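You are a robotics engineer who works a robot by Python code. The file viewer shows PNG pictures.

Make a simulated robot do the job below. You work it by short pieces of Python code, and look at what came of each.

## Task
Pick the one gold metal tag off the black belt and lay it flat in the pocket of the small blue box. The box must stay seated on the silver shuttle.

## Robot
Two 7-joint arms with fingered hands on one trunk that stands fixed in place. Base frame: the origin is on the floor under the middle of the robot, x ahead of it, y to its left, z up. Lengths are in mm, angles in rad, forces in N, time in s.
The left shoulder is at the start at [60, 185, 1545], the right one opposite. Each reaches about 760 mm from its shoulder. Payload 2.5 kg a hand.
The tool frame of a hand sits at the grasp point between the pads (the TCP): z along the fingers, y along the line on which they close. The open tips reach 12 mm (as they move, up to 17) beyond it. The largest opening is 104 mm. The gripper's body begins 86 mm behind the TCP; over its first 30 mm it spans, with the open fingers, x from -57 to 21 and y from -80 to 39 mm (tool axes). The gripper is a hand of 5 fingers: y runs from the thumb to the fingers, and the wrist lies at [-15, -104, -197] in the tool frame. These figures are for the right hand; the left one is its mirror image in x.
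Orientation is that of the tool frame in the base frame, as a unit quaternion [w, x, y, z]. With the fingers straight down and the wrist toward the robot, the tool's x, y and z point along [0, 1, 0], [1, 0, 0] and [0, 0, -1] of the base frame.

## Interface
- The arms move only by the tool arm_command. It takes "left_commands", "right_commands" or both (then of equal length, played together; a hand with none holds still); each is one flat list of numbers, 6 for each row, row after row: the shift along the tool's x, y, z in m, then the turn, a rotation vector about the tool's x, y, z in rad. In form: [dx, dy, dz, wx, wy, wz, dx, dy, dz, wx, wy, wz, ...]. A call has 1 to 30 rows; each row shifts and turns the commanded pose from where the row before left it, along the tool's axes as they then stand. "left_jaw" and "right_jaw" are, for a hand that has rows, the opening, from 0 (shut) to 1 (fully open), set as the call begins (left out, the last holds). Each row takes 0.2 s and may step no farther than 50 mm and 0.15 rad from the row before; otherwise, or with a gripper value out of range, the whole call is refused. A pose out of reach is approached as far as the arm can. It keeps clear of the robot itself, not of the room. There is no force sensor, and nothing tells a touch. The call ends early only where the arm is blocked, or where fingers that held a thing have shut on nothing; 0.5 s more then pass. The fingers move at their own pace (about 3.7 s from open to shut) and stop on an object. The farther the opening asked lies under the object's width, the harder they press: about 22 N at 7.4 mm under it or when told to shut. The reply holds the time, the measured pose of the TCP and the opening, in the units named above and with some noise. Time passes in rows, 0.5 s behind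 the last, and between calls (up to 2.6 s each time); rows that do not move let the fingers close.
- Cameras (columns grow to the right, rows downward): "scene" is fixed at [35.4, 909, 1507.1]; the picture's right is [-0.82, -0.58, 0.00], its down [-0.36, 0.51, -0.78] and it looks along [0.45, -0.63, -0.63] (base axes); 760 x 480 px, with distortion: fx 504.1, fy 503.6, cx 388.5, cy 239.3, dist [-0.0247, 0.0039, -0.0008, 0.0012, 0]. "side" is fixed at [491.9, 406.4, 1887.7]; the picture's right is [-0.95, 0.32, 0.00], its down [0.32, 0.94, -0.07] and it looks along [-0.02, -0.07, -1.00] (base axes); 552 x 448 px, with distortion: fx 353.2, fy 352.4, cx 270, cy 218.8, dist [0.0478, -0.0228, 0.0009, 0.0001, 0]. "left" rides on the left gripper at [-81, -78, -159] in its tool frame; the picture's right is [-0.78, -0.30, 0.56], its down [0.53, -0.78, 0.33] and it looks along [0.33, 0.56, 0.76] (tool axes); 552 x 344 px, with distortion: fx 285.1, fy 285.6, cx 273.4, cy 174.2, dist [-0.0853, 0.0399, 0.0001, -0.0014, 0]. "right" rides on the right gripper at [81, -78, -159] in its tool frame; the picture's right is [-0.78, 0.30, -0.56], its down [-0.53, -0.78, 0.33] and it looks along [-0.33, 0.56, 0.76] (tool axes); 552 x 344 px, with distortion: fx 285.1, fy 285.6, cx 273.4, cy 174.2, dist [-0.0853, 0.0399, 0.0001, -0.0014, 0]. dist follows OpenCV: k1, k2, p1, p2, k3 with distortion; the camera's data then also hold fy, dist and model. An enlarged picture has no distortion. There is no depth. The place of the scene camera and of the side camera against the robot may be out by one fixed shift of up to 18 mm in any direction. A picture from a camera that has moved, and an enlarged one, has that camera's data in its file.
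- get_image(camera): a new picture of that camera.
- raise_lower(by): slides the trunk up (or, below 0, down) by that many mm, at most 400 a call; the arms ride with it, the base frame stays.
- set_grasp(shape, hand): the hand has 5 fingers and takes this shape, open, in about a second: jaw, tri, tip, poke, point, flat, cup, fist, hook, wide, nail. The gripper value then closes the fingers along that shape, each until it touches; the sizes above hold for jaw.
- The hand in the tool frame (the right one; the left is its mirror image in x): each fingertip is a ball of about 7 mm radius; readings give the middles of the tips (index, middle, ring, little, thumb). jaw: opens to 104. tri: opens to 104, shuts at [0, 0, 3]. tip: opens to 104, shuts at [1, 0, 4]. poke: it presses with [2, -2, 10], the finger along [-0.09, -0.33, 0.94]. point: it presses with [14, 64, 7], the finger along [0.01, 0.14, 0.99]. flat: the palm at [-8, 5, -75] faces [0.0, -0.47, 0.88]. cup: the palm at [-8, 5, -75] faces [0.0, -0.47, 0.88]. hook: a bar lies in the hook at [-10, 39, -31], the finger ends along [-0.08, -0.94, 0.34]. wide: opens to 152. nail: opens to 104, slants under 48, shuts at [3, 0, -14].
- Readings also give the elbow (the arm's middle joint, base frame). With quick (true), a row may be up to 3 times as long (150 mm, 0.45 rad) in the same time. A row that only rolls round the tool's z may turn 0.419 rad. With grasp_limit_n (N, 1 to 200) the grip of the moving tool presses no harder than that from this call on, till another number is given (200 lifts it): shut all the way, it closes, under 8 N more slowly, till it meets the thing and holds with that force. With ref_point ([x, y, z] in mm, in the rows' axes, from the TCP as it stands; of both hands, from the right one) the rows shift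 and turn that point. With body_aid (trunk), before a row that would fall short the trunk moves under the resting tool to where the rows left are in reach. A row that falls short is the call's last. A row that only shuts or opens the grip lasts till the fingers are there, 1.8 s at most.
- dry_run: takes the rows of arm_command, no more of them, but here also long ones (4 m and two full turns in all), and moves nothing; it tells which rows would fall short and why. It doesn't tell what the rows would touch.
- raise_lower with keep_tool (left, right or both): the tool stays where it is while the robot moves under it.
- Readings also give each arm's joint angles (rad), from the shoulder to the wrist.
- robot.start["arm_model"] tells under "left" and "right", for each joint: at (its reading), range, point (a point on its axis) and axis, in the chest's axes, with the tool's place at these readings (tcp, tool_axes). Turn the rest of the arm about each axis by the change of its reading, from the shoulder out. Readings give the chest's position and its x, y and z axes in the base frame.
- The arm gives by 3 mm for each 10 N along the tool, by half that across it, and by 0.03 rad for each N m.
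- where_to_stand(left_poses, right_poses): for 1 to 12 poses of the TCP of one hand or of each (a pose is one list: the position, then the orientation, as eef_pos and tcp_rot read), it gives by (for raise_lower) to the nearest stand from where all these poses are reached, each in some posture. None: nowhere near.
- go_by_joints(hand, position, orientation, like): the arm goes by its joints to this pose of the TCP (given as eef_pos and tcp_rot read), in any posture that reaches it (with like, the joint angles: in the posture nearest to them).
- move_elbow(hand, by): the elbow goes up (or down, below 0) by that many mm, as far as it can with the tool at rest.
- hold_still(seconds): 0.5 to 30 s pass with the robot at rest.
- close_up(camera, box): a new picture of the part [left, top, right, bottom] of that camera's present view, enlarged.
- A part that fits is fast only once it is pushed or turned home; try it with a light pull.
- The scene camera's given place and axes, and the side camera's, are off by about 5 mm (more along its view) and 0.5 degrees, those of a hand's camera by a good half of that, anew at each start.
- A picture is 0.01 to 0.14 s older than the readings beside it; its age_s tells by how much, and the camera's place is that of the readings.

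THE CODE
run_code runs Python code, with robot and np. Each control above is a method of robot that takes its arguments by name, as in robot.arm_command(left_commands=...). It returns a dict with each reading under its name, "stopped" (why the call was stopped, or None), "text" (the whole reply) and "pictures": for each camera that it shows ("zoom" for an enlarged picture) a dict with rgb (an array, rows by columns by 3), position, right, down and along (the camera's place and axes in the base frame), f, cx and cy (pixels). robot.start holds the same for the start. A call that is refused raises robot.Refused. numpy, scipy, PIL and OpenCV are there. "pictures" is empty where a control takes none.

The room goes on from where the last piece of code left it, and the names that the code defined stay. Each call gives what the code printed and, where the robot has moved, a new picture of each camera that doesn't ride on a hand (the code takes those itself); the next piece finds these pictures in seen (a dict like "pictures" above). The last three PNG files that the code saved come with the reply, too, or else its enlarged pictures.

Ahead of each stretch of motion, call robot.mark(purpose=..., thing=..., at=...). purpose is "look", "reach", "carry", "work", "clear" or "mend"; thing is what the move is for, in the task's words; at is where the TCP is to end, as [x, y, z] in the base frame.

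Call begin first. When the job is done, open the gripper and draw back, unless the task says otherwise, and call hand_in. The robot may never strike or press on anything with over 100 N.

Request:
begin()

```text
The code runs in /workdir/runs/start0.
clock: 0.0
left_eef_pos: [165.4, 499.8, 1149.1]
left_tcp_rot: [-0.001, 0.707, 0.708, -0.001]
left_width: 103.5
left_shape: jaw
left_fingertips: [[-6.5, 57.6, 3.3], [10.6, 58.9, 4.0], [28.3, 59.5, -0.5], [42.9, 57.0, -19.2], [0.3, -59.9, 1.9]]
left_joint angles: [-0.503, 0.302, 1.223, 1.674, 1.143, -1.415, -1.061]
left_elbow: [-55.2, 285.1, 1319.9]
right_eef_pos: [324.5, 24.1, 1179.7]
right_tcp_rot: [0.0, 0.708, 0.707, 0.0]
right_width: 103.8
right_shape: jaw
right_fingertips: [[6.6, 58.5, 3.2], [-10.6, 59.4, 3.9], [-28.2, 58.7, -0.1], [-42.6, 56.6, -19.5], [-0.3, -59.3, 2.4]]
right_joint angles: [0.005, 0.042, -0.904, 2.082, -0.468, -1.618, 0.784]
right_elbow: [74.6, -181.2, 1274.3]
trunk travel left (down, up): [-940.0, 0.0]
chest position: [0.5, -0.1, 1545.4]
chest axes: [[1.0, 0.0, 0.0], [0.0, 1.0, 0.0], [0.0, 0.0, 1.0]]
at 0 s; pictures: scene, side
```

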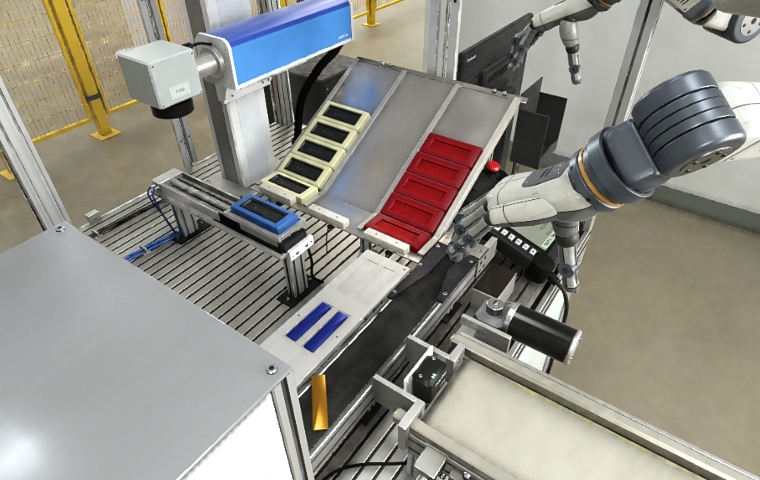

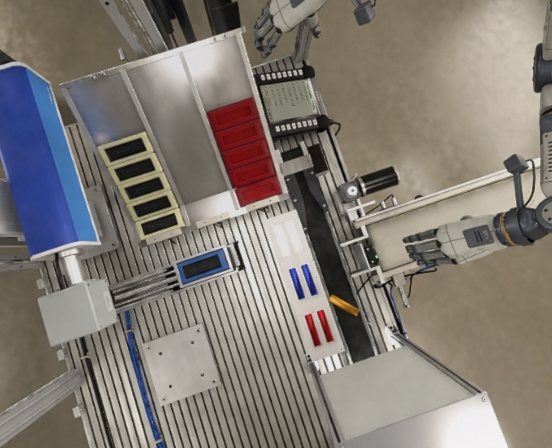

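```python
import numpy as np, cv2
from PIL import Image
S=robot.start
print(S.keys())
for k,v in S['pictures'].items():
    print(k,{a:b for a,b in v.items() if a!='rgb'})
print(S['arm_model'])
Z={}
Z['s_tag']=robot.close_up(camera='scene',box=[260,355,386,445])['pictures']['zoom']
Z['t_tag']=robot.close_up(camera='side',box=[300,270,392,345])['pictures']['zoom']
Z['s_box']=robot.close_up(camera='scene',box=[205,175,331,260])['pictures']['zoom']
Z['t_box']=robot.close_up(camera='side',box=[158,230,250,305])['pictures']['zoom']
for k,v in Z.items():
    print(k,v['rgb'].shape,{a:b for a,b in v.items() if a!='rgb'})
    Image.fromarray(v['rgb']).save(k+'.png')
```

```text
dict_keys(['stopped', 'text', 'clock', 'left_eef_pos', 'left_tcp_rot', 'left_width', 'left_shape', 'left_fingertips', 'left_joint angles', 'left_elbow', 'right_eef_pos', 'right_tcp_rot', 'right_width', 'right_shape', 'right_fingertips', 'right_joint angles', 'right_elbow', 'trunk travel left (down, up)', 'chest position', 'chest axes', 'pictures', 'arm_model'])
scene {'position': array([  35.4,  909. , 1507.1]), 'right': array([-0.8167, -0.5771,  0.    ]), 'down': array([-0.3637,  0.5147, -0.7764]), 'along': array([ 0.448 , -0.6341, -0.6302]), 'f': 504.1, 'cx': 388.5, 'cy': 239.3, 'fy': 503.6, 'dist': array([-0.0247,  0.0039, -0.0008,  0.0012,  0.    ]), 'model': 'radial', 'age_s': 0.124}
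right {'position': array([ 245.4,  106.1, 1338.2]), 'right': array([ 0.2964, -0.776 ,  0.5567]), 'down': array([-0.7779, -0.5344, -0.3305]), 'along': array([ 0.554 , -0.3351, -0.7621]), 'f': 285.1, 'cx': 273.4, 'cy': 174.2, 'fy': 285.6, 'dist': array([-0.0853,  0.0399,  0.0001, -0.0014,  0.    ]), 'model': 'radial', 'age_s': 0.032}
left {'position': array([  87.7,  419. , 1308.7]), 'right': array([-0.2966, -0.7764, -0.5561]), 'down': array([-0.7763,  0.5352, -0.3331]), 'along': array([ 0.5562,  0.3329, -0.7615]), 'f': 285.1, 'cx': 273.4, 'cy': 174.2, 'fy': 285.6, 'dist': array([-0.0853,  0.0399,  0.0001, -0.0014,  0.    ]), 'model': 'radial', 'age_s': 0.048}
side {'position': array([ 491.9,  406.4, 1887.7]), 'right': array([-0.9462,  0.3236,  0.    ]), 'down': array([ 0.3228,  0.9438, -0.0716]), 'along': array([-0.0232, -0.0678, -0.9974]), 'f': 353.2, 'cx': 270.0, 'cy': 218.8, 'fy': 352.4, 'dist': array([ 0.0478, -0.0228,  0.0009,  0.0001,  0.    ]), 'model': 'radial', 'age_s': 0.114}
{'left': {'at': [-0.503, 0.30124, 1.22382, 1.67412, 1.14371, -1.41599, -1.06116], 'range': [[-1.15192, 2.96706], [-0.40143, 2.56563], [-2.56563, 2.56563], [0.03491, 2.51327], [-2.86234, 2.86234], [-2.00713, 2.00713], [-3.00197, 3.00197]], 'point': [[60.0, 126.2, 0.0], [60.0, 185.0, 0.0], [22.7, 209.0, -67.8], [-55.7, 283.1, -224.3], [-24.2, 362.6, -226.9], [60.2, 515.1, -197.5], [93.3, 515.1, -241.4]], 'axis': [[0.0, -1.0, 0.0], [0.8761, 0.0, -0.4821], [0.4604, -0.2966, 0.8367], [0.7753, -0.3247, -0.5417], [-0.4776, -0.8627, -0.1664], [0.6973, -0.4874, 0.5256], [-0.6018, 0.0003, 0.7987]], 'slides': [False, False, False, False, False, False, False], 'tcp': [164.7, 500.0, -394.8], 'tool_axes': [[-0.0002, 1.0, -0.0006], [1.0, 0.0002, -0.0001], [-0.0001, -0.0006, -1.0]]}, 'right': {'at': [0.00454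, 0.04189, -0.90426, 2.08235, -0.46688, -1.61775, 0.78383], 'range': [[-1.15192, 2.96706], [-0.40143, 2.56563], [-2.56563, 2.56563], [0.03491, 2.51327], [-2.86234, 2.86234], [-2.00713, 2.00713], [-3.00197, 3.00197]], 'point': [[60.0, -126.2, 0.0], [60.0, -185.0, 0.0], [60.3, -188.4, -80.9], [73.6, -180.6, -270.4], [124.4, -115.0, -249.6], [219.3, 9.7, -167.8], [252.4, 9.7, -211.7]], 'axis': [[0.0, -1.0, 0.0], [-1.0, 0.0, -0.0045], [0.0045, -0.0419, -0.9991], [0.7858, -0.6178, 0.0295], [0.5371, 0.7053, 0.4628], [0.5637, -0.7082, 0.4251], [0.6017, -0.0006, -0.7987]], 'slides': [False, False, False, False, False, False, False], 'tcp': [323.8, 24.6, -365.0], 'tool_axes': [[0.0003, 1.0, -0.0005], [1.0, -0.0003, -0.0002], [-0.0002, -0.0005, -1.0]]}}
s_tag (479, 760, 3) {'position': array([  35.4,  909. , 1507.1]), 'right': array([-0.8167, -0.5771,  0.    ]), 'down': array([-0.3637,  0.5147, -0.7764]), 'along': array([ 0.448 , -0.6341, -0.6302]), 'f': 2643.3, 'cx': 726.1, 'cy': -608.7, 'age_s': 0.124}
t_tag (449, 552, 3) {'position': array([ 491.9,  406.4, 1887.7]), 'right': array([-0.9462,  0.3236,  0.    ]), 'down': array([ 0.3228,  0.9438, -0.0716]), 'along': array([-0.0232, -0.0678, -0.9974]), 'f': 2125.6, 'cx': -178.3, 'cy': -306.8, 'age_s': 0.114}
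s_box (479, 760, 3) {'position': array([  35.4,  909. , 1507.1]), 'right': array([-0.8167, -0.5771,  0.    ]), 'down': array([-0.3637,  0.5147, -0.7764]), 'along': array([ 0.448 , -0.6341, -0.6302]), 'f': 2825.3, 'cx': 1057.9, 'cy': 362.1, 'age_s': 0.124}
t_box (449, 552, 3) {'position': array([ 491.9,  406.4, 1887.7]), 'right': array([-0.9462,  0.3236,  0.    ]), 'down': array([ 0.3228,  0.9438, -0.0716]), 'along': array([-0.0232, -0.0678, -0.9974]), 'f': 2116.4, 'cx': 669.8, 'cy': -66.7, 'age_s': 0.114}
at 0 s; pictures: t_tag.png, s_box.png, t_box.png
```

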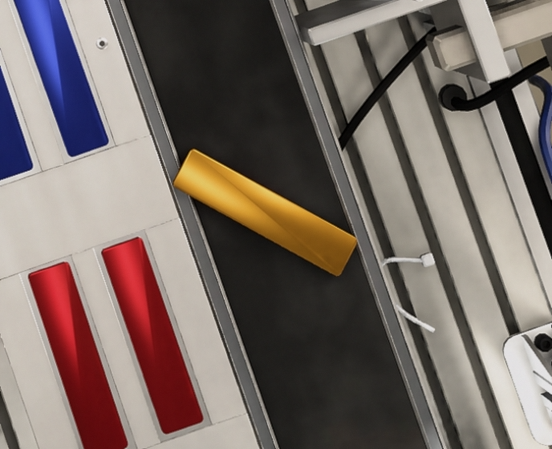

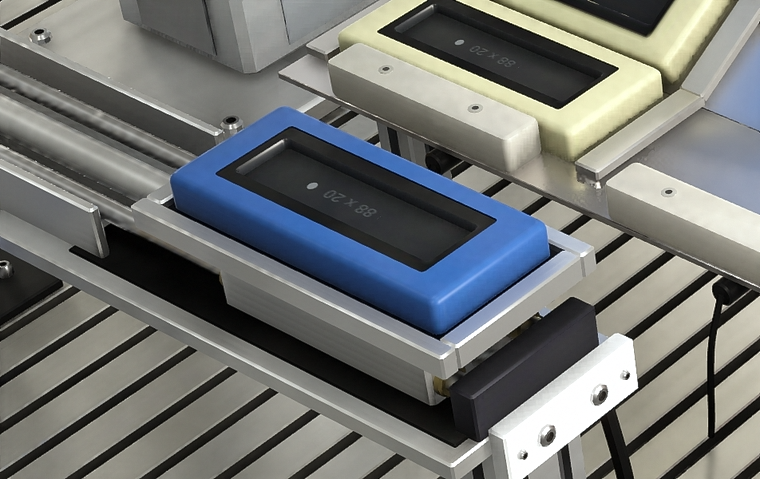

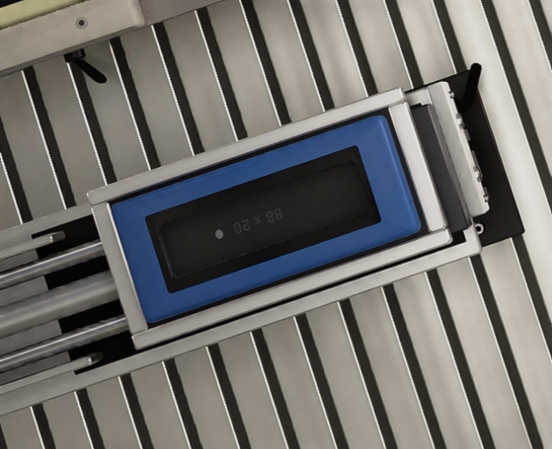

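View /workdir/runs/start0/s_tag.png

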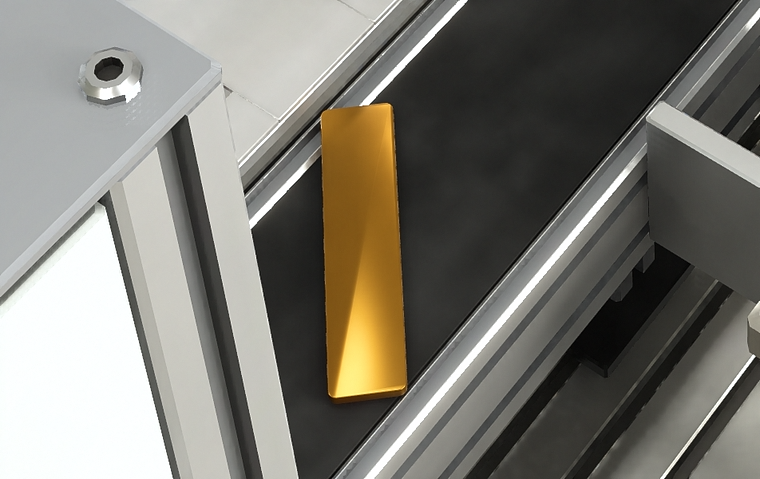

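```python
L0=robot.get_image(camera='left')['pictures']['left']
R0=robot.get_image(camera='right')['pictures']['right']
Image.fromarray(L0['rgb']).resize((1104,688),Image.LANCZOS).save('L0.png')
Image.fromarray(R0['rgb']).resize((1104,688),Image.LANCZOS).save('R0.png')
```

```text
at 0 s; pictures: L0.png, R0.png
```

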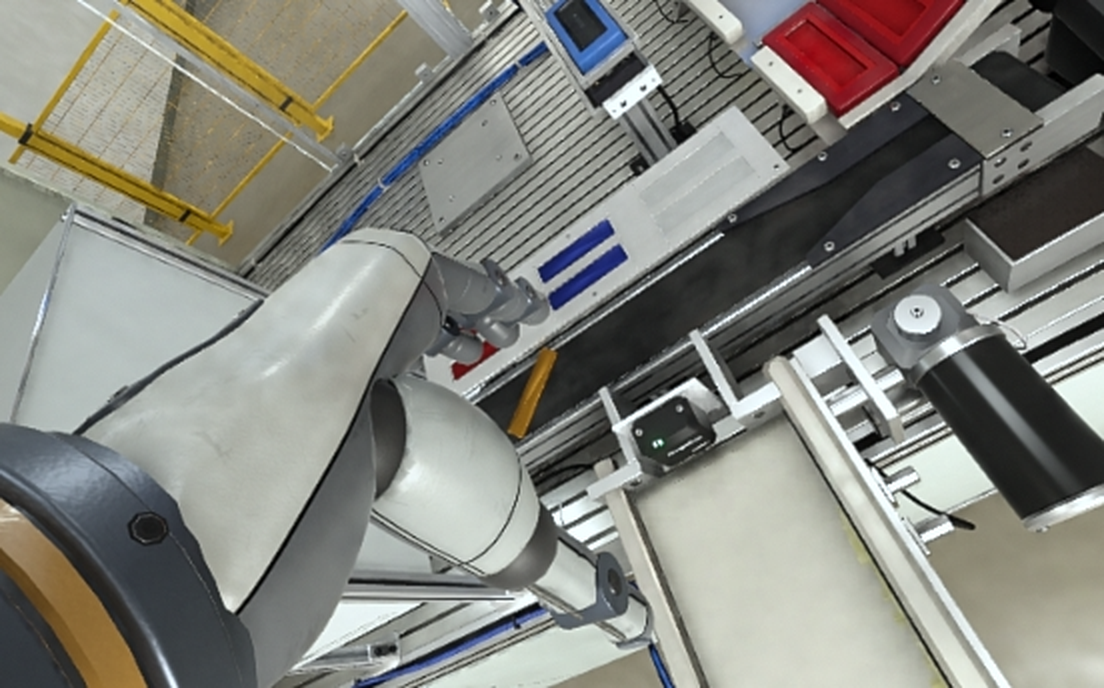

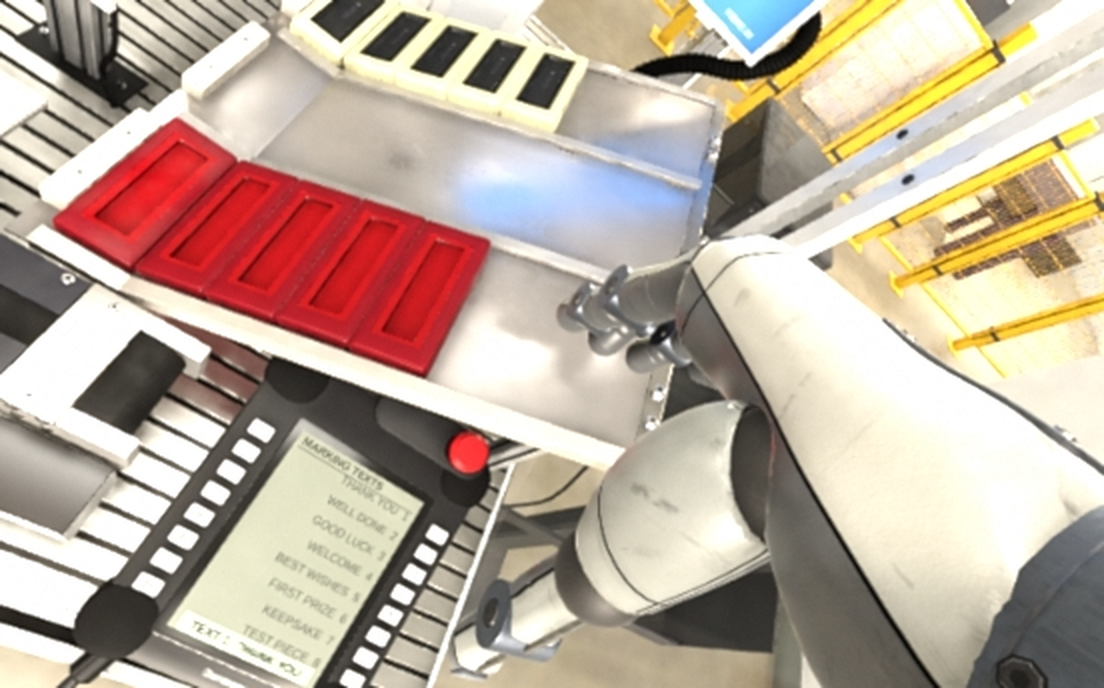

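```python
Z['l_tag']=robot.close_up(camera='left',box=[220,165,320,228])['pictures']['zoom']
Z['l_box']=robot.close_up(camera='left',box=[250,0,350,62])['pictures']['zoom']
for k in ['l_tag','l_box']:
    v=Z[k];print(k,v['rgb'].shape,{a:b for a,b in v.items() if a!='rgb'})
    Image.fromarray(v['rgb']).resize((v['rgb'].shape[1]*2,v['rgb'].shape[0]*2),Image.LANCZOS).save(k+'.png')
```

```text
l_tag (347, 552, 3) {'position': array([  87.7,  419. , 1308.7]), 'right': array([-0.2966, -0.7764, -0.5561]), 'down': array([-0.7763,  0.5352, -0.3331]), 'along': array([ 0.5562,  0.3329, -0.7615]), 'f': 1562.6, 'cx': 294.5, 'cy': 50.4, 'age_s': 0.048}
l_box (347, 552, 3) {'position': array([  87.7,  419. , 1308.7]), 'right': array([-0.2966, -0.7764, -0.5561]), 'down': array([-0.7763,  0.5352, -0.3331]), 'along': array([ 0.5562,  0.3329, -0.7615]), 'f': 1491.5, 'cx': 130.8, 'cy': 940.1, 'age_s': 0.048}
at 0 s; pictures: l_tag.png, l_box.png
```

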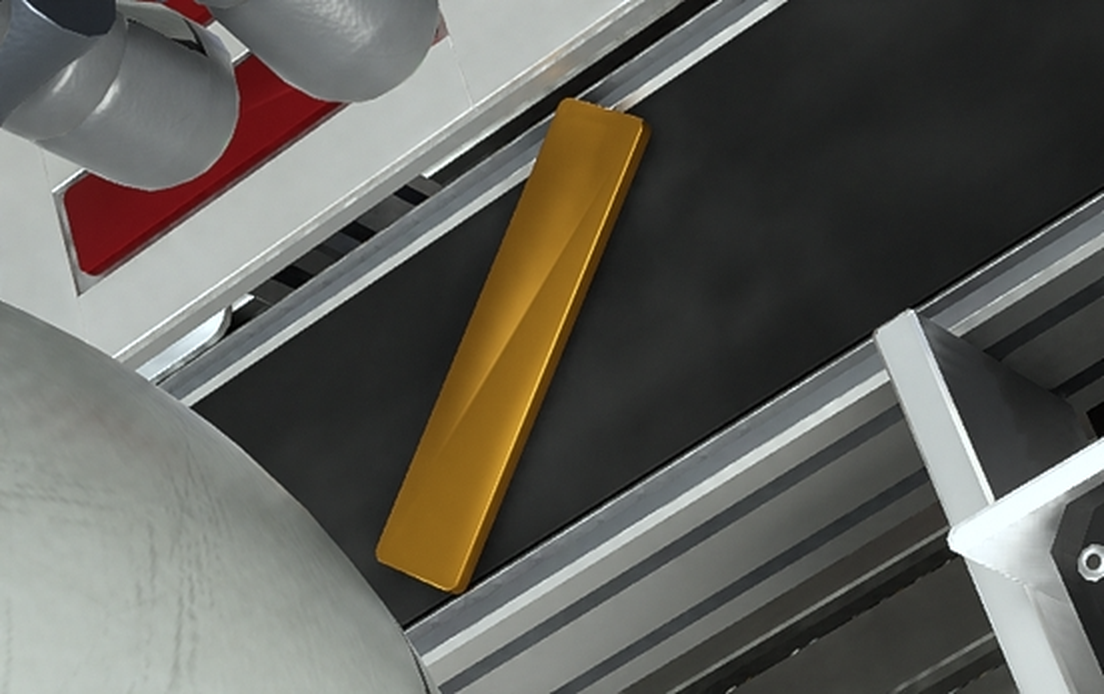

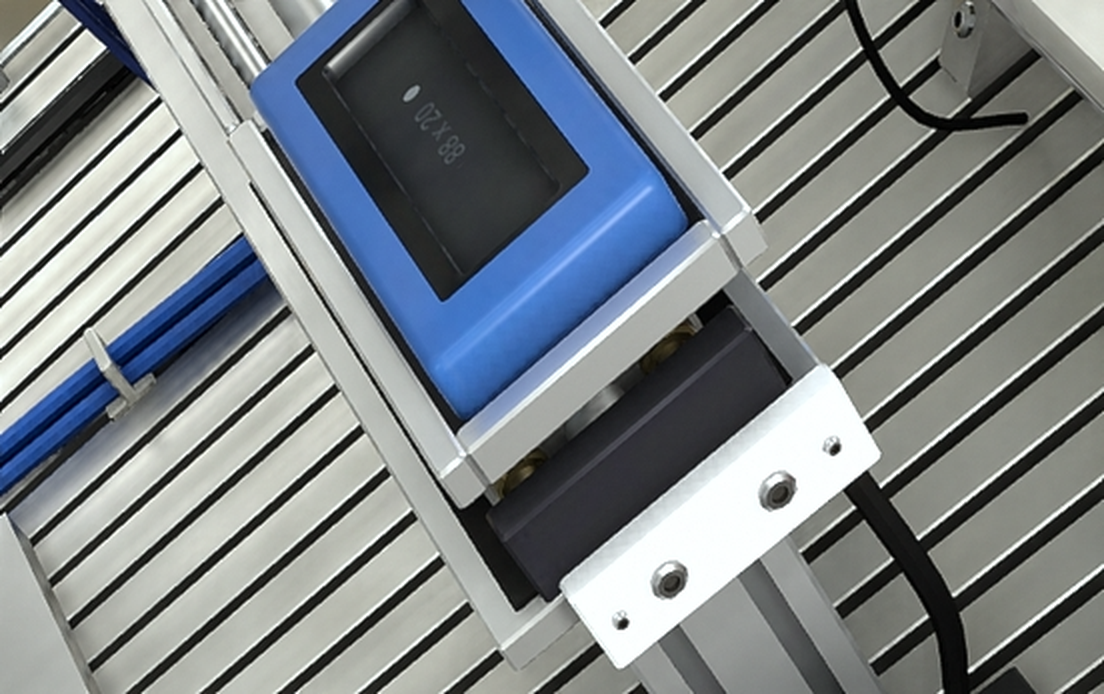

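```python
from scipy.spatial.transform import Rotation as Rot
from scipy.optimize import least_squares
np.set_printoptions(precision=2,suppress=True,linewidth=160)
def camR(c): return np.array([c['right'],c['down'],c['along']]).T
def ray(c,uv):
    u,v=uv
    if 'dist' in c:
        K=np.array([[c['f'],0,c['cx']],[0,c['fy'],c['cy']],[0,0,1]])
        p=cv2.undistortPoints(np.array([[[u,v]]],float),K,np.array(c['dist']))[0,0]
        d=np.array([p[0],p[1],1])
    else: d=np.array([(u-c['cx'])/c['f'],(v-c['cy'])/c['f'],1])
    d=camR(c)@d
    return np.array(c['position']),d/np.linalg.norm(d)
def proj(c,P):
    q=(np.atleast_2d(P)-c['position'])@camR(c)
    if 'dist' in c:
        K=np.array([[c['f'],0,c['cx']],[0,c['fy'],c['cy']],[0,0,1]])
        o=cv2.projectPoints(q.astype(float),np.zeros(3),np.zeros(3),K,np.array(c['dist']))[0][:,0]
    else: o=q[:,:2]/q[:,2:]*c['f']+[c['cx'],c['cy']]
    return o if np.ndim(P)>1 else o[0]
def tri(obs):
    A=np.zeros((3,3));b=np.zeros(3);rs=[]
    for c,uv in obs:
        o,d=ray(c,uv);M=np.eye(3)-np.outer(d,d);A+=M;b+=M@o;rs.append((o,M))
    P=np.linalg.solve(A,b)
    return P,np.array([np.linalg.norm(M@(P-o)) for o,M in rs])
def onz(c,uv,z):
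    o,d=ray(c,uv);return o+d*(z-o[2])/d[2]
h=lambda u,v:((u+.5)/2-.5,(v+.5)/2-.5)
OBS={
'A':{'t_tag':(192,148),'s_tag':(393,102),'l_tag':h(646,118)},
'B':{'t_tag':(173,184),'s_tag':(320,108),'l_tag':h(562,96)},
'C':{'t_tag':(339,277),'s_tag':(329,398),'l_tag':h(373,560)},
'D':{'t_tag':(358,240),'s_tag':(407,390),'l_tag':h(460,592)},
'P1':{'t_box':(145,216),'s_box':(291,126)},
'P2':{'t_box':(168,294),'s_box':(215,173),'l_box':h(295,82)},
'P3':{'t_box':(381,221),'s_box':(421,272),'l_box':h(442,301)},
'P4':{'t_box':(357,145),'s_box':(497,219),'l_box':h(589,171)},
'dot':{'t_box':(219,234),'s_box':(312,186),'l_box':h(411,93)},
'sc1':{'s_box':(524,455),'l_box':h(620,620)},
'sc4':{'s_box':(625,375),'l_box':h(832,446)},
}
for k,o in OBS.items():
    print(k,*tri([(Z[n],uv) for n,uv in o.items()]))
    ns=list(o)
    if len(ns)==3:
        for i,j in [(0,1),(0,2),(1,2)]: print('    ',ns[i],ns[j],*tri([(Z[ns[i]],o[ns[i]]),(Z[ns[j]],o[ns[j]])]))
```

```text
A [375.75 593.99 889.46] [1.12 6.26 7.11]
     t_tag s_tag [373.23 594.83 882.83] [0.87 0.87]
     t_tag l_tag [376.34 590.61 900.14] [1.6 1.6]
     s_tag l_tag [377.51 593.81 887.43] [6.62 6.62]
B [390.03 607.12 889.81] [1.55 5.73 6.73]
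     t_tag s_tag [387.77 607.98 883.42] [0.12 0.12]
     t_tag l_tag [390.01 603.34 900.44] [1.33 1.33]
     s_tag l_tag [392.33 607.27 887.41] [6.1 6.1]
C [331.03 671.69 888.92] [0.97 6.61 7.37]
     t_tag s_tag [328.07 672.64 882.09] [1.24 1.24]
     t_tag l_tag [332.53 667.23 899.78] [1.67 1.67]
     s_tag l_tag [332.24 671.81 887.47] [6.95 6.95]
D [316.94 658.34 887.88] [1.24 6.73 7.65]
     t_tag s_tag [313.63 659.49 881.68] [1.53 1.53]
     t_tag l_tag [318.7  654.1  898.85] [2.23 2.23]
     s_tag l_tag [318.34 658.12 885.95] [7.13 7.13]
P1 [732.63 387.59 942.35] [2.5 2.5]
P2 [732.6  422.42 946.63] [2.03 4.14 4.29]
     t_box s_box [733.08 423.08 942.33] [1.89 1.89]
     t_box l_box [729.13 420.77 952.65] [0.75 0.75]
     s_box l_box [739.21 421.13 943.08] [3.63 3.63]
P3 [633.51 422.66 948.13] [2.1  4.48 4.64]
     t_box s_box [633.67 423.02 943.02] [1.8 1.8]
     t_box l_box [630.63 421.03 954.94] [0.51 0.51]
     s_box l_box [638.81 421.72 944.89] [4.12 4.12]
P4 [632.9  387.62 948.68] [2.06 4.24 4.27]
     t_box s_box [633.14 387.75 943.84] [1.83 1.83]
     t_box l_box [630.16 386.35 955.04] [0.35 0.35]
     s_box l_box [638.02 386.5  945.54] [3.82 3.82]
dot [704.11 404.97 943.14] [2.23 4.47 4.52]
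     t_box s_box [704.61 405.42 938.29] [2.06 2.06]
     t_box l_box [700.61 403.38 949.7 ] [0.57 0.57]
     s_box l_box [710.64 403.67 939.48] [3.92 3.92]
sc1 [595.31 428.34 891.8 ] [4.62 4.62]
sc4 [595.79 377.5  891.63] [4.21 4.21]
at 0 s; pictures: none, as the robot has not moved
```

```python
def cu(name,cam,box,s=2):
    v=robot.close_up(camera=cam,box=box)['pictures']['zoom'];Z[name]=v
    Image.fromarray(v['rgb']).resize((v['rgb'].shape[1]*s,v['rgb'].shape[0]*s),Image.LANCZOS).save(name+'.png')
    return v
cu('t_env','side',[270,220,550,447]);cu('s_env','scene',[180,240,560,480]);cu('t_env2','side',[20,160,300,387]);
```

```text
at 0 s; pictures: t_env.png, s_env.png, t_env2.png
```

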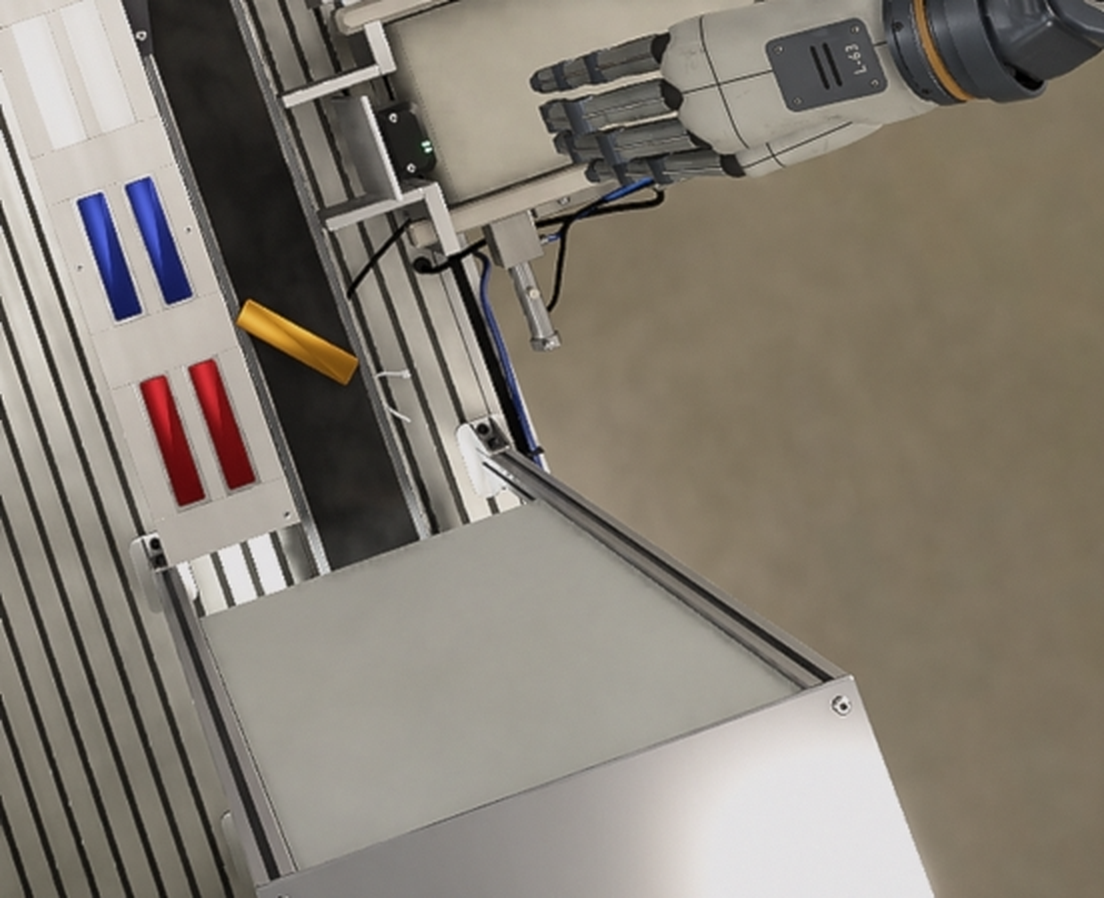

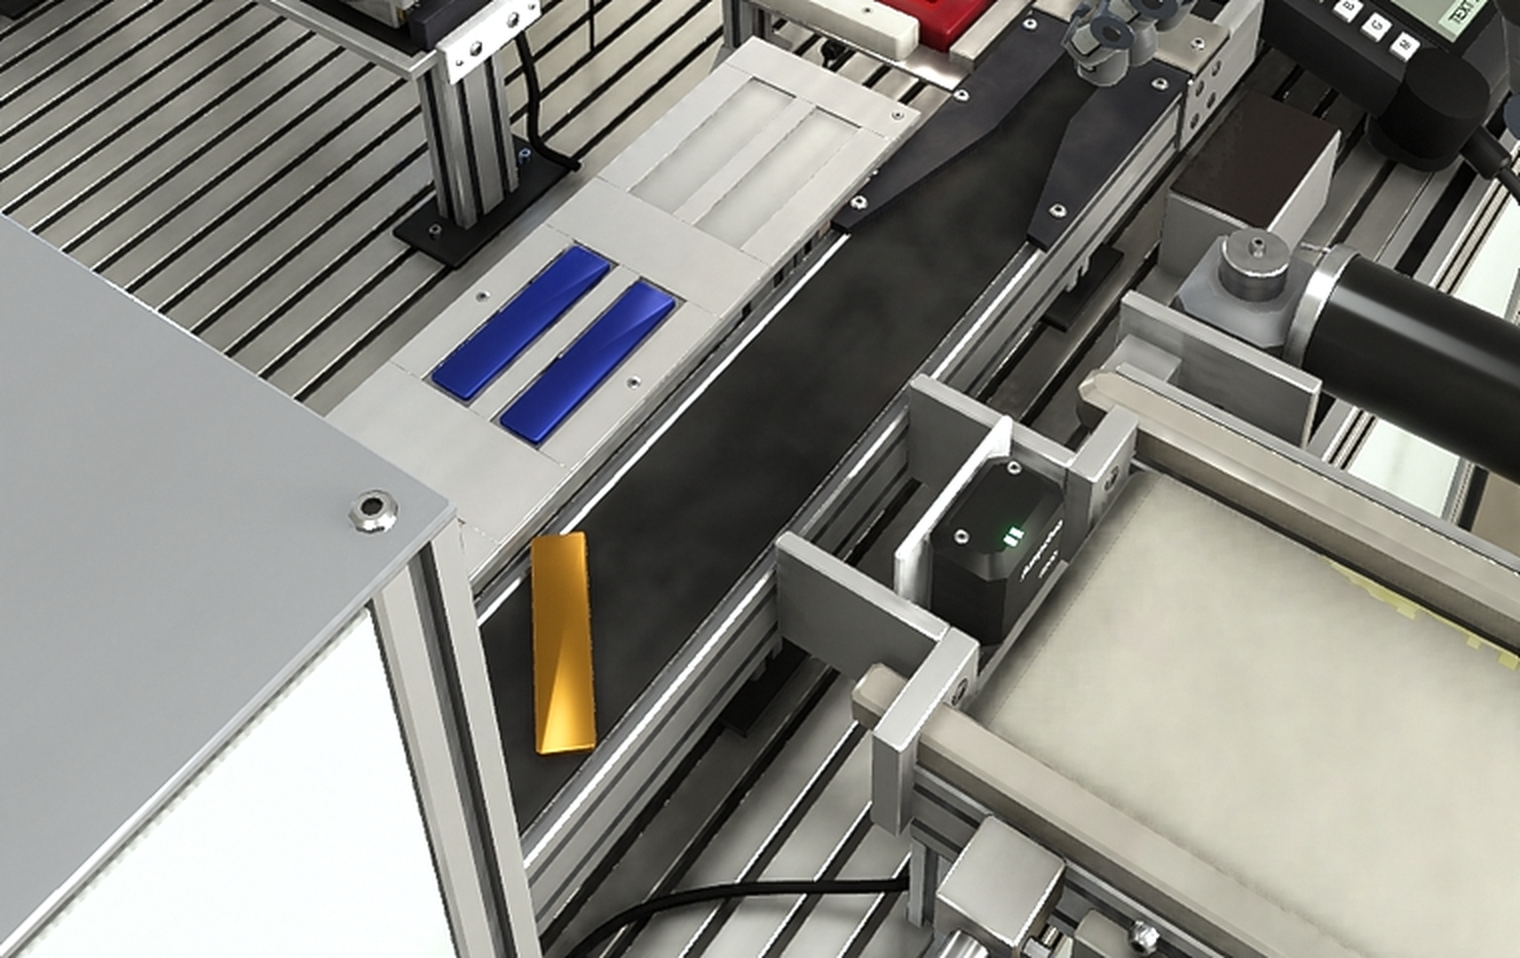

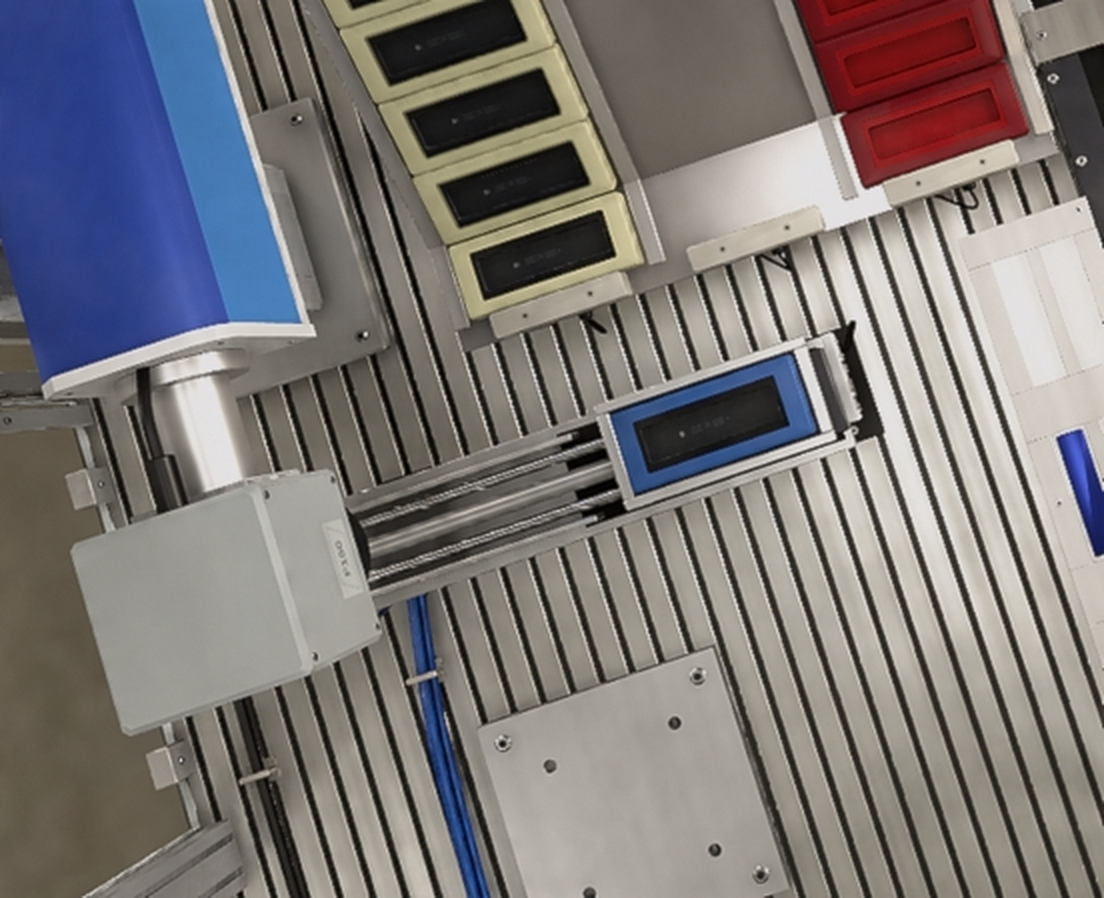

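```python
print('cab corner',*tri([(Z['t_env'],h(853,676)),(Z['s_env'],h(455,503))]))
print('cab screw',*tri([(Z['t_env'],h(842,706)),(Z['s_env'],h(372,504))]))
print('cab corner2',*tri([(Z['t_env'],h(257,886)),(S['pictures']['scene'],(66,222))]))
print('laser',*tri([(Z['t_env2'],h(303,678)),(S['pictures']['scene'],(148,66))]))
cu('l_a','left',[250,30,500,186]);cu('t_a','side',[245,155,385,315]);cu('r_a','right',[0,0,200,170]);
```

```text
cab corner [ 210.71  776.61 1225.61] [1.56 1.56]
cab screw [ 220.97  785.94 1227.61] [1.7 1.7]
cab corner2 [ 498.03  778.11 1224.23] [0.92 0.92]
laser [ 852.32  456.55 1201.88] [1.03 1.03]
at 0 s; pictures: l_a.png, t_a.png, r_a.png
```

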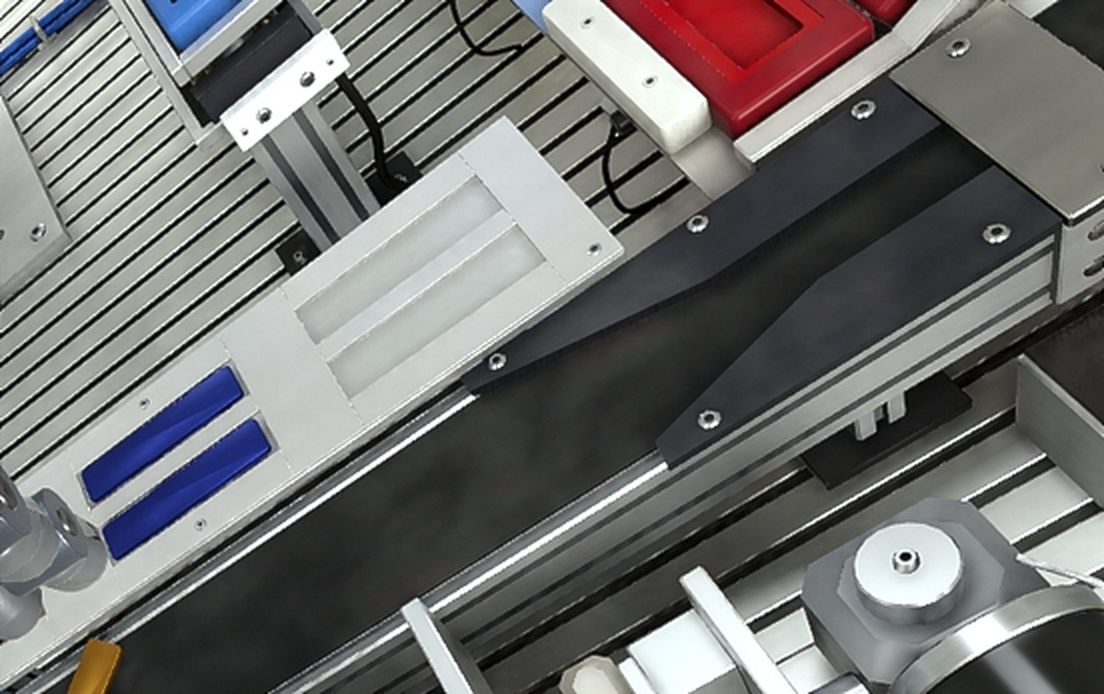

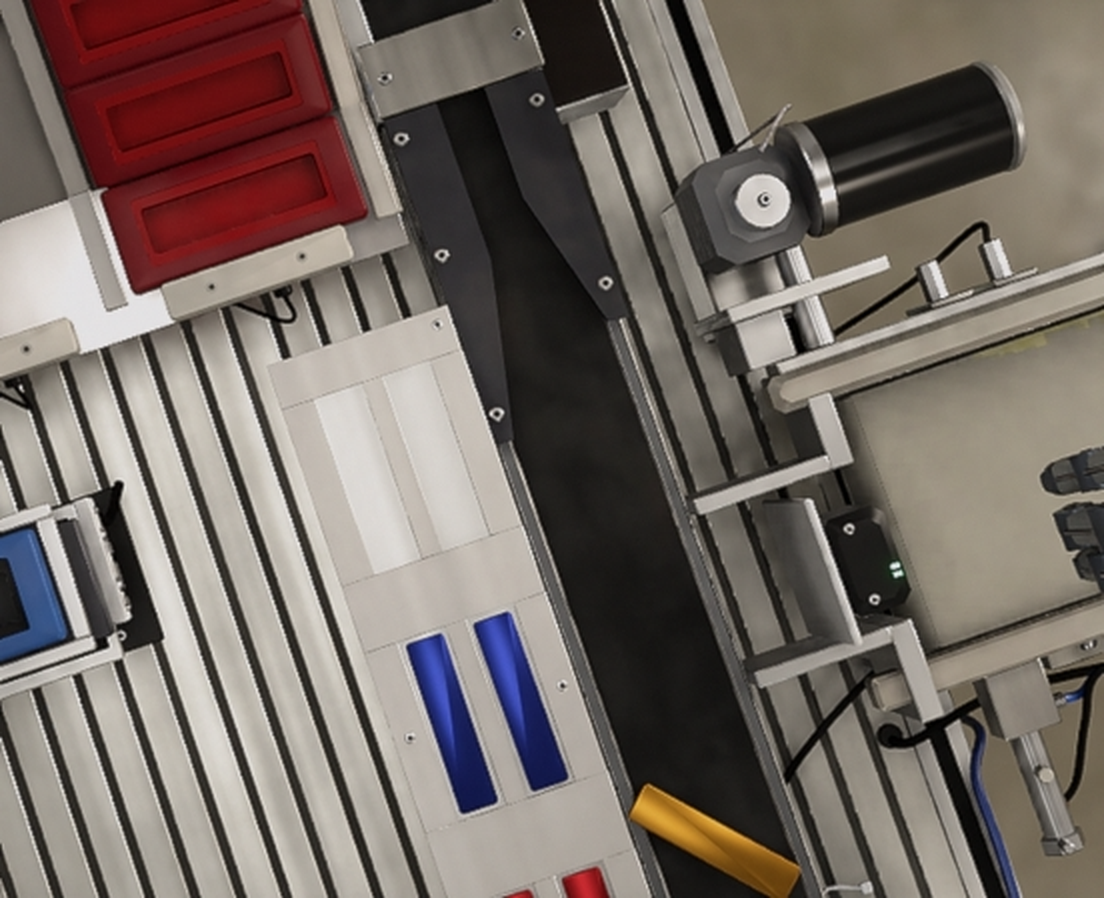

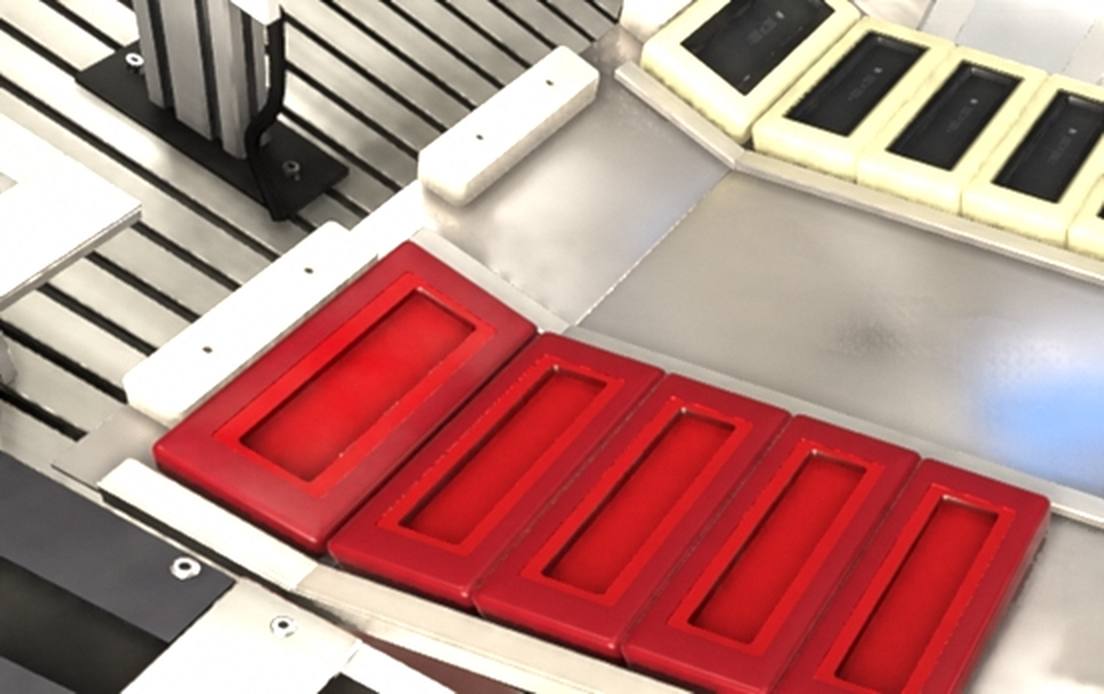

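```python
OBS.update({
'g1':{'l_a':h(497,360),'t_a':h(497,414),'s_env':h(859,201)},
'g2':{'l_a':h(697,223),'t_a':h(442,255),'s_env':h(962,94)},
'g3':{'l_a':h(863,108),'t_a':h(401,138),'s_env':h(1030,22),'r_a':h(185,566)},
'g4':{'l_a':h(959,46),'t_a':h(385,77),'r_a':h(283,625)},
'g5':{'l_a':h(996,232),'t_a':h(537,99),'s_env':h(1160,82)},
'g6':{'l_a':h(709,418),'t_a':h(605,283),'s_env':h(1058,209)},
'mot':{'l_a':h(907,557),'t_a':h(765,200),'s_env':h(1258,242)},
'p1':{'l_a':h(595,248),'t_a':h(437,324),'s_env':h(898,115)},
'p2':{'l_a':h(201,524),'t_a':h(562,685),'s_env':h(633,382)},
'p3':{'l_a':h(144,403),'t_a':h(410,738),'s_env':h(482,296)},
'k1':{'l_a':h(650,81),'t_a':h(302,256),'s_env':h(867,10),'r_a':h(207,349)},
'k2':{'l_a':h(587,22),'t_a':h(211,287),'r_a':h(309,270)},
'k3':{'t_a':h(26,349),'r_a':h(479,137),'t_env2':h(787,227)},
'k4':{'r_a':h(549,83),'t_env2':h(724,249),'s_box':(668,191)},
'f1':{'l_a':h(299,256),'r_a':h(134,60),'s_env':h(435,229)},
'f2':{'l_a':h(402,178),'r_a':h(292,166),'s_env':h(524,153)},
'c1':{'t_a':h(849,528),'s_env':h(1014,467)},
'c2':{'t_a':h(874,599),'s_env':h(961,536)},
'cab':{'t_env':h(842,706),'s_env':h(372,504)},
})
def camid(n): return n[0]
def corr(c,cid,par):
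    # par: dict cid->(dt,dr) in the camera's own axes ; 'sh' common shift
    dt,dr=par[cid];R=camR(c);c2=dict(c)
    c2['position']=np.array(c['position'])+R@dt+(par['sh'] if cid in 'st' else 0)
    R2=R@Rot.from_rotvec(dr).as_matrix()
    c2['right'],c2['down'],c2['along']=R2.T
    return c2
def unpack(x):
    par={c:(x[6*i:6*i+3],x[6*i+3:6*i+6]) for i,c in enumerate('stlr')};par['sh']=x[24:27];return par
def BA(OBS,extra=None):
    names=list(OBS)
    P0=np.array([tri([(Z[n],uv) for n,uv in OBS[k].items()])[0] for k in names])
    def res(x):
        par=unpack(x);P=x[27:].reshape(-1,3);r=[]
        C={n:corr(Z[n],n[0],par) for n in {n for o in OBS.values() for n in o}}
        for k,p in zip(names,P):
            for n,uv in OBS[k].items():
                r+=list((proj(C[n],p)-uv)/(1.5 if k in 'ABCD' else 0.6))
        for c in 'st': r+=list(par[c][0]/[3,3,5])+list(par[c][1]/0.006)
        for c in 'lr': r+=list(par[c][0]/[2,2,3])+list(par[c][1]/0.004)
        r+=list(par['sh']/8)
        if extra: r+=list(extra(dict(zip(names,P))))
        return np.array(r)
    s=least_squares(res,np.r_[np.zeros(27),P0.ravel()],loss='soft_l1',x_scale='jac')
    cov=np.linalg.inv(s.jac.T@s.jac);sd=np.sqrt(np.diag(cov))
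    return unpack(s.x),dict(zip(names,s.x[27:].reshape(-1,3))),dict(zip(names,sd[27:].reshape(-1,3))),s
def lev(P):
    return [(P[a][2]-P[b][2])/0.3 for a,b in [('g1','g3'),('g3','g5'),('g5','g6'),('p1','p2'),('p2','p3'),('k1','k4'),('k2','k3'),('P1','P3'),('P2','P4')]]
par,PT,SD,s=BA(OBS,lev)
print(s.cost,len(s.fun))
for k in par: print(k,par[k] if k=='sh' else (par[k][0],np.degrees(par[k][1])))
for k in PT: print(k,PT[k],SD[k])
print([np.linalg.norm(PT[a]-PT[b]) for a,b in ['AB','BC','CD','DA']])
```

```text
22.055777155927014 208
s (array([-2.38, -1.17,  1.08]), array([0.08, 0.49, 0.45]))
t (array([ 1.07, -0.67,  0.34]), array([ 0.01,  0.27, -0.17]))
l (array([-0.06,  0.91, -6.04]), array([-0.03, -0.32, -0.25]))
r (array([-0.18, -0.35,  6.3 ]), array([-0.16,  0.17, -0.12]))
sh [11.23 -0.18  4.32]
A [379.63 594.1  896.41] [4.04 3.   5.55]
B [394.04 607.33 897.03] [4.12 3.07 5.55]
C [334.87 671.6  896.6 ] [3.93 3.37 5.57]
D [320.86 658.17 895.13] [3.85 3.3  5.58]
P1 [733.99 387.64 955.82] [5.83 2.67 5.29]
P2 [734.28 422.7  955.91] [5.85 2.75 5.3 ]
P3 [636.73 422.9  955.83] [5.22 2.58 5.27]
P4 [636.28 387.8  956.07] [5.21 2.51 5.28]
dot [706.43 405.31 951.69] [5.66 2.66 5.33]
sc1 [594.12 429.39 902.76] [5.06 2.59 5.56]
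sc4 [594.77 378.72 902.25] [5.05 2.49 5.57]
g1 [390.46 397.2  900.14] [3.96 2.26 5.53]
g2 [390.28 312.95 900.29] [3.94 2.19 5.56]
g3 [390.58 250.1  900.14] [3.92 2.21 5.53]
g4 [388.29 218.18 901.42] [3.9  2.23 5.56]
g5 [319.   253.25 900.12] [3.6  2.18 5.53]
g6 [317.1 352.5 900.1] [3.61 2.14 5.53]
mot [231.58 339.12 918.27] [3.27 2.08 5.45]
p1 [404.46 345.33 904.98] [3.99 2.23 5.48]
p2 [404.58 534.27 905.04] [4.09 2.73 5.48]
p3 [484.03 534.41 905.11] [4.49 2.8  5.48]
k1 [457.47 291.44 905.07] [4.25 2.24 5.55]
k2 [505.59 291.5  904.81] [4.51 2.29 5.52]
k3 [602.72 291.36 904.85] [5.07 2.4  5.53]
k4 [650.38 291.25 905.1 ] [5.38 2.45 5.57]
f1 [614.43 445.07 792.93] [5.36 2.85 6.24]
f2 [614.91 377.32 792.66] [5.35 2.71 6.25]
c1 [251.32 504.09 932.32] [3.43 2.58 5.37]
c2 [251.46 539.96 932.29] [3.46 2.71 5.38]
cab [ 229.48  784.61 1237.34] [3.73 3.8  4.17]
[np.float64(19.572072746101938), np.float64(87.36556830672258), np.float64(19.460038324490668), np.float64(86.94558628245126)]
at 0 s; pictures: none, as the robot has not moved
```

```python
R_down=np.array([[0,1,0],[1,0,0],[0,0,-1]],float).T
def Rtool(yaw,tilt=0,pitch=0):
    # yaw: direction of tool y in the base ; tilt about tool y (z leans toward -x_tool) ; pitch about the horizontal axis across the pinch
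    return Rot.from_euler('z',yaw,degrees=True).as_matrix()@R_down@Rot.from_euler('x',-pitch,degrees=True).as_matrix()@Rot.from_euler('y',-tilt,degrees=True).as_matrix()
def quat(R):
    q=Rot.from_matrix(R).as_quat();return [float(q[3]),float(q[0]),float(q[1]),float(q[2])]
def q2R(q): return Rot.from_quat([q[1],q[2],q[3],q[0]]).as_matrix()
print(Rtool(90,30))
def wts(poses):
    r=robot.where_to_stand(left_poses=[list(map(float,p))+quat(R) for p,R in poses]);return r['text']
for yaw,tilt in [(0,0),(90,0),(-90,0),(90,15),(90,20),(90,25),(90,28),(90,30),(90,32),(90,35),(90,40),(90,45)]:
    print('place',yaw,tilt,wts([([685,405,955],Rtool(yaw,tilt))]))
for yaw,tilt in [(42.6,0),(42.6,20),(42.6,30),(42.6,35),(42.6,40),(-47.4,0)]:
    print('pick',yaw,tilt,wts([([357,633,895],Rtool(yaw,tilt))]))
```

```text
[[-0.87  0.    0.5 ]
 [ 0.    1.   -0.  ]
 [-0.5   0.   -0.87]]
place 0 0 by: None
place 90 0 by: None
place -90 0 by: None
place 90 15 by: None
place 90 20 by: None
place 90 25 by: None
place 90 28 by: None
place 90 30 by: None
place 90 32 by: None
place 90 35 by: None
place 90 40 by: -400.0
place 90 45 by: -400.0
pick 42.6 0 by: -400.0
pick 42.6 20 by: -400.0
pick 42.6 30 by: -500.0
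pick 42.6 35 by: -500.0
pick 42.6 40 by: -500.0
pick -47.4 0 by: None
at 0 s; pictures: scene, side
```

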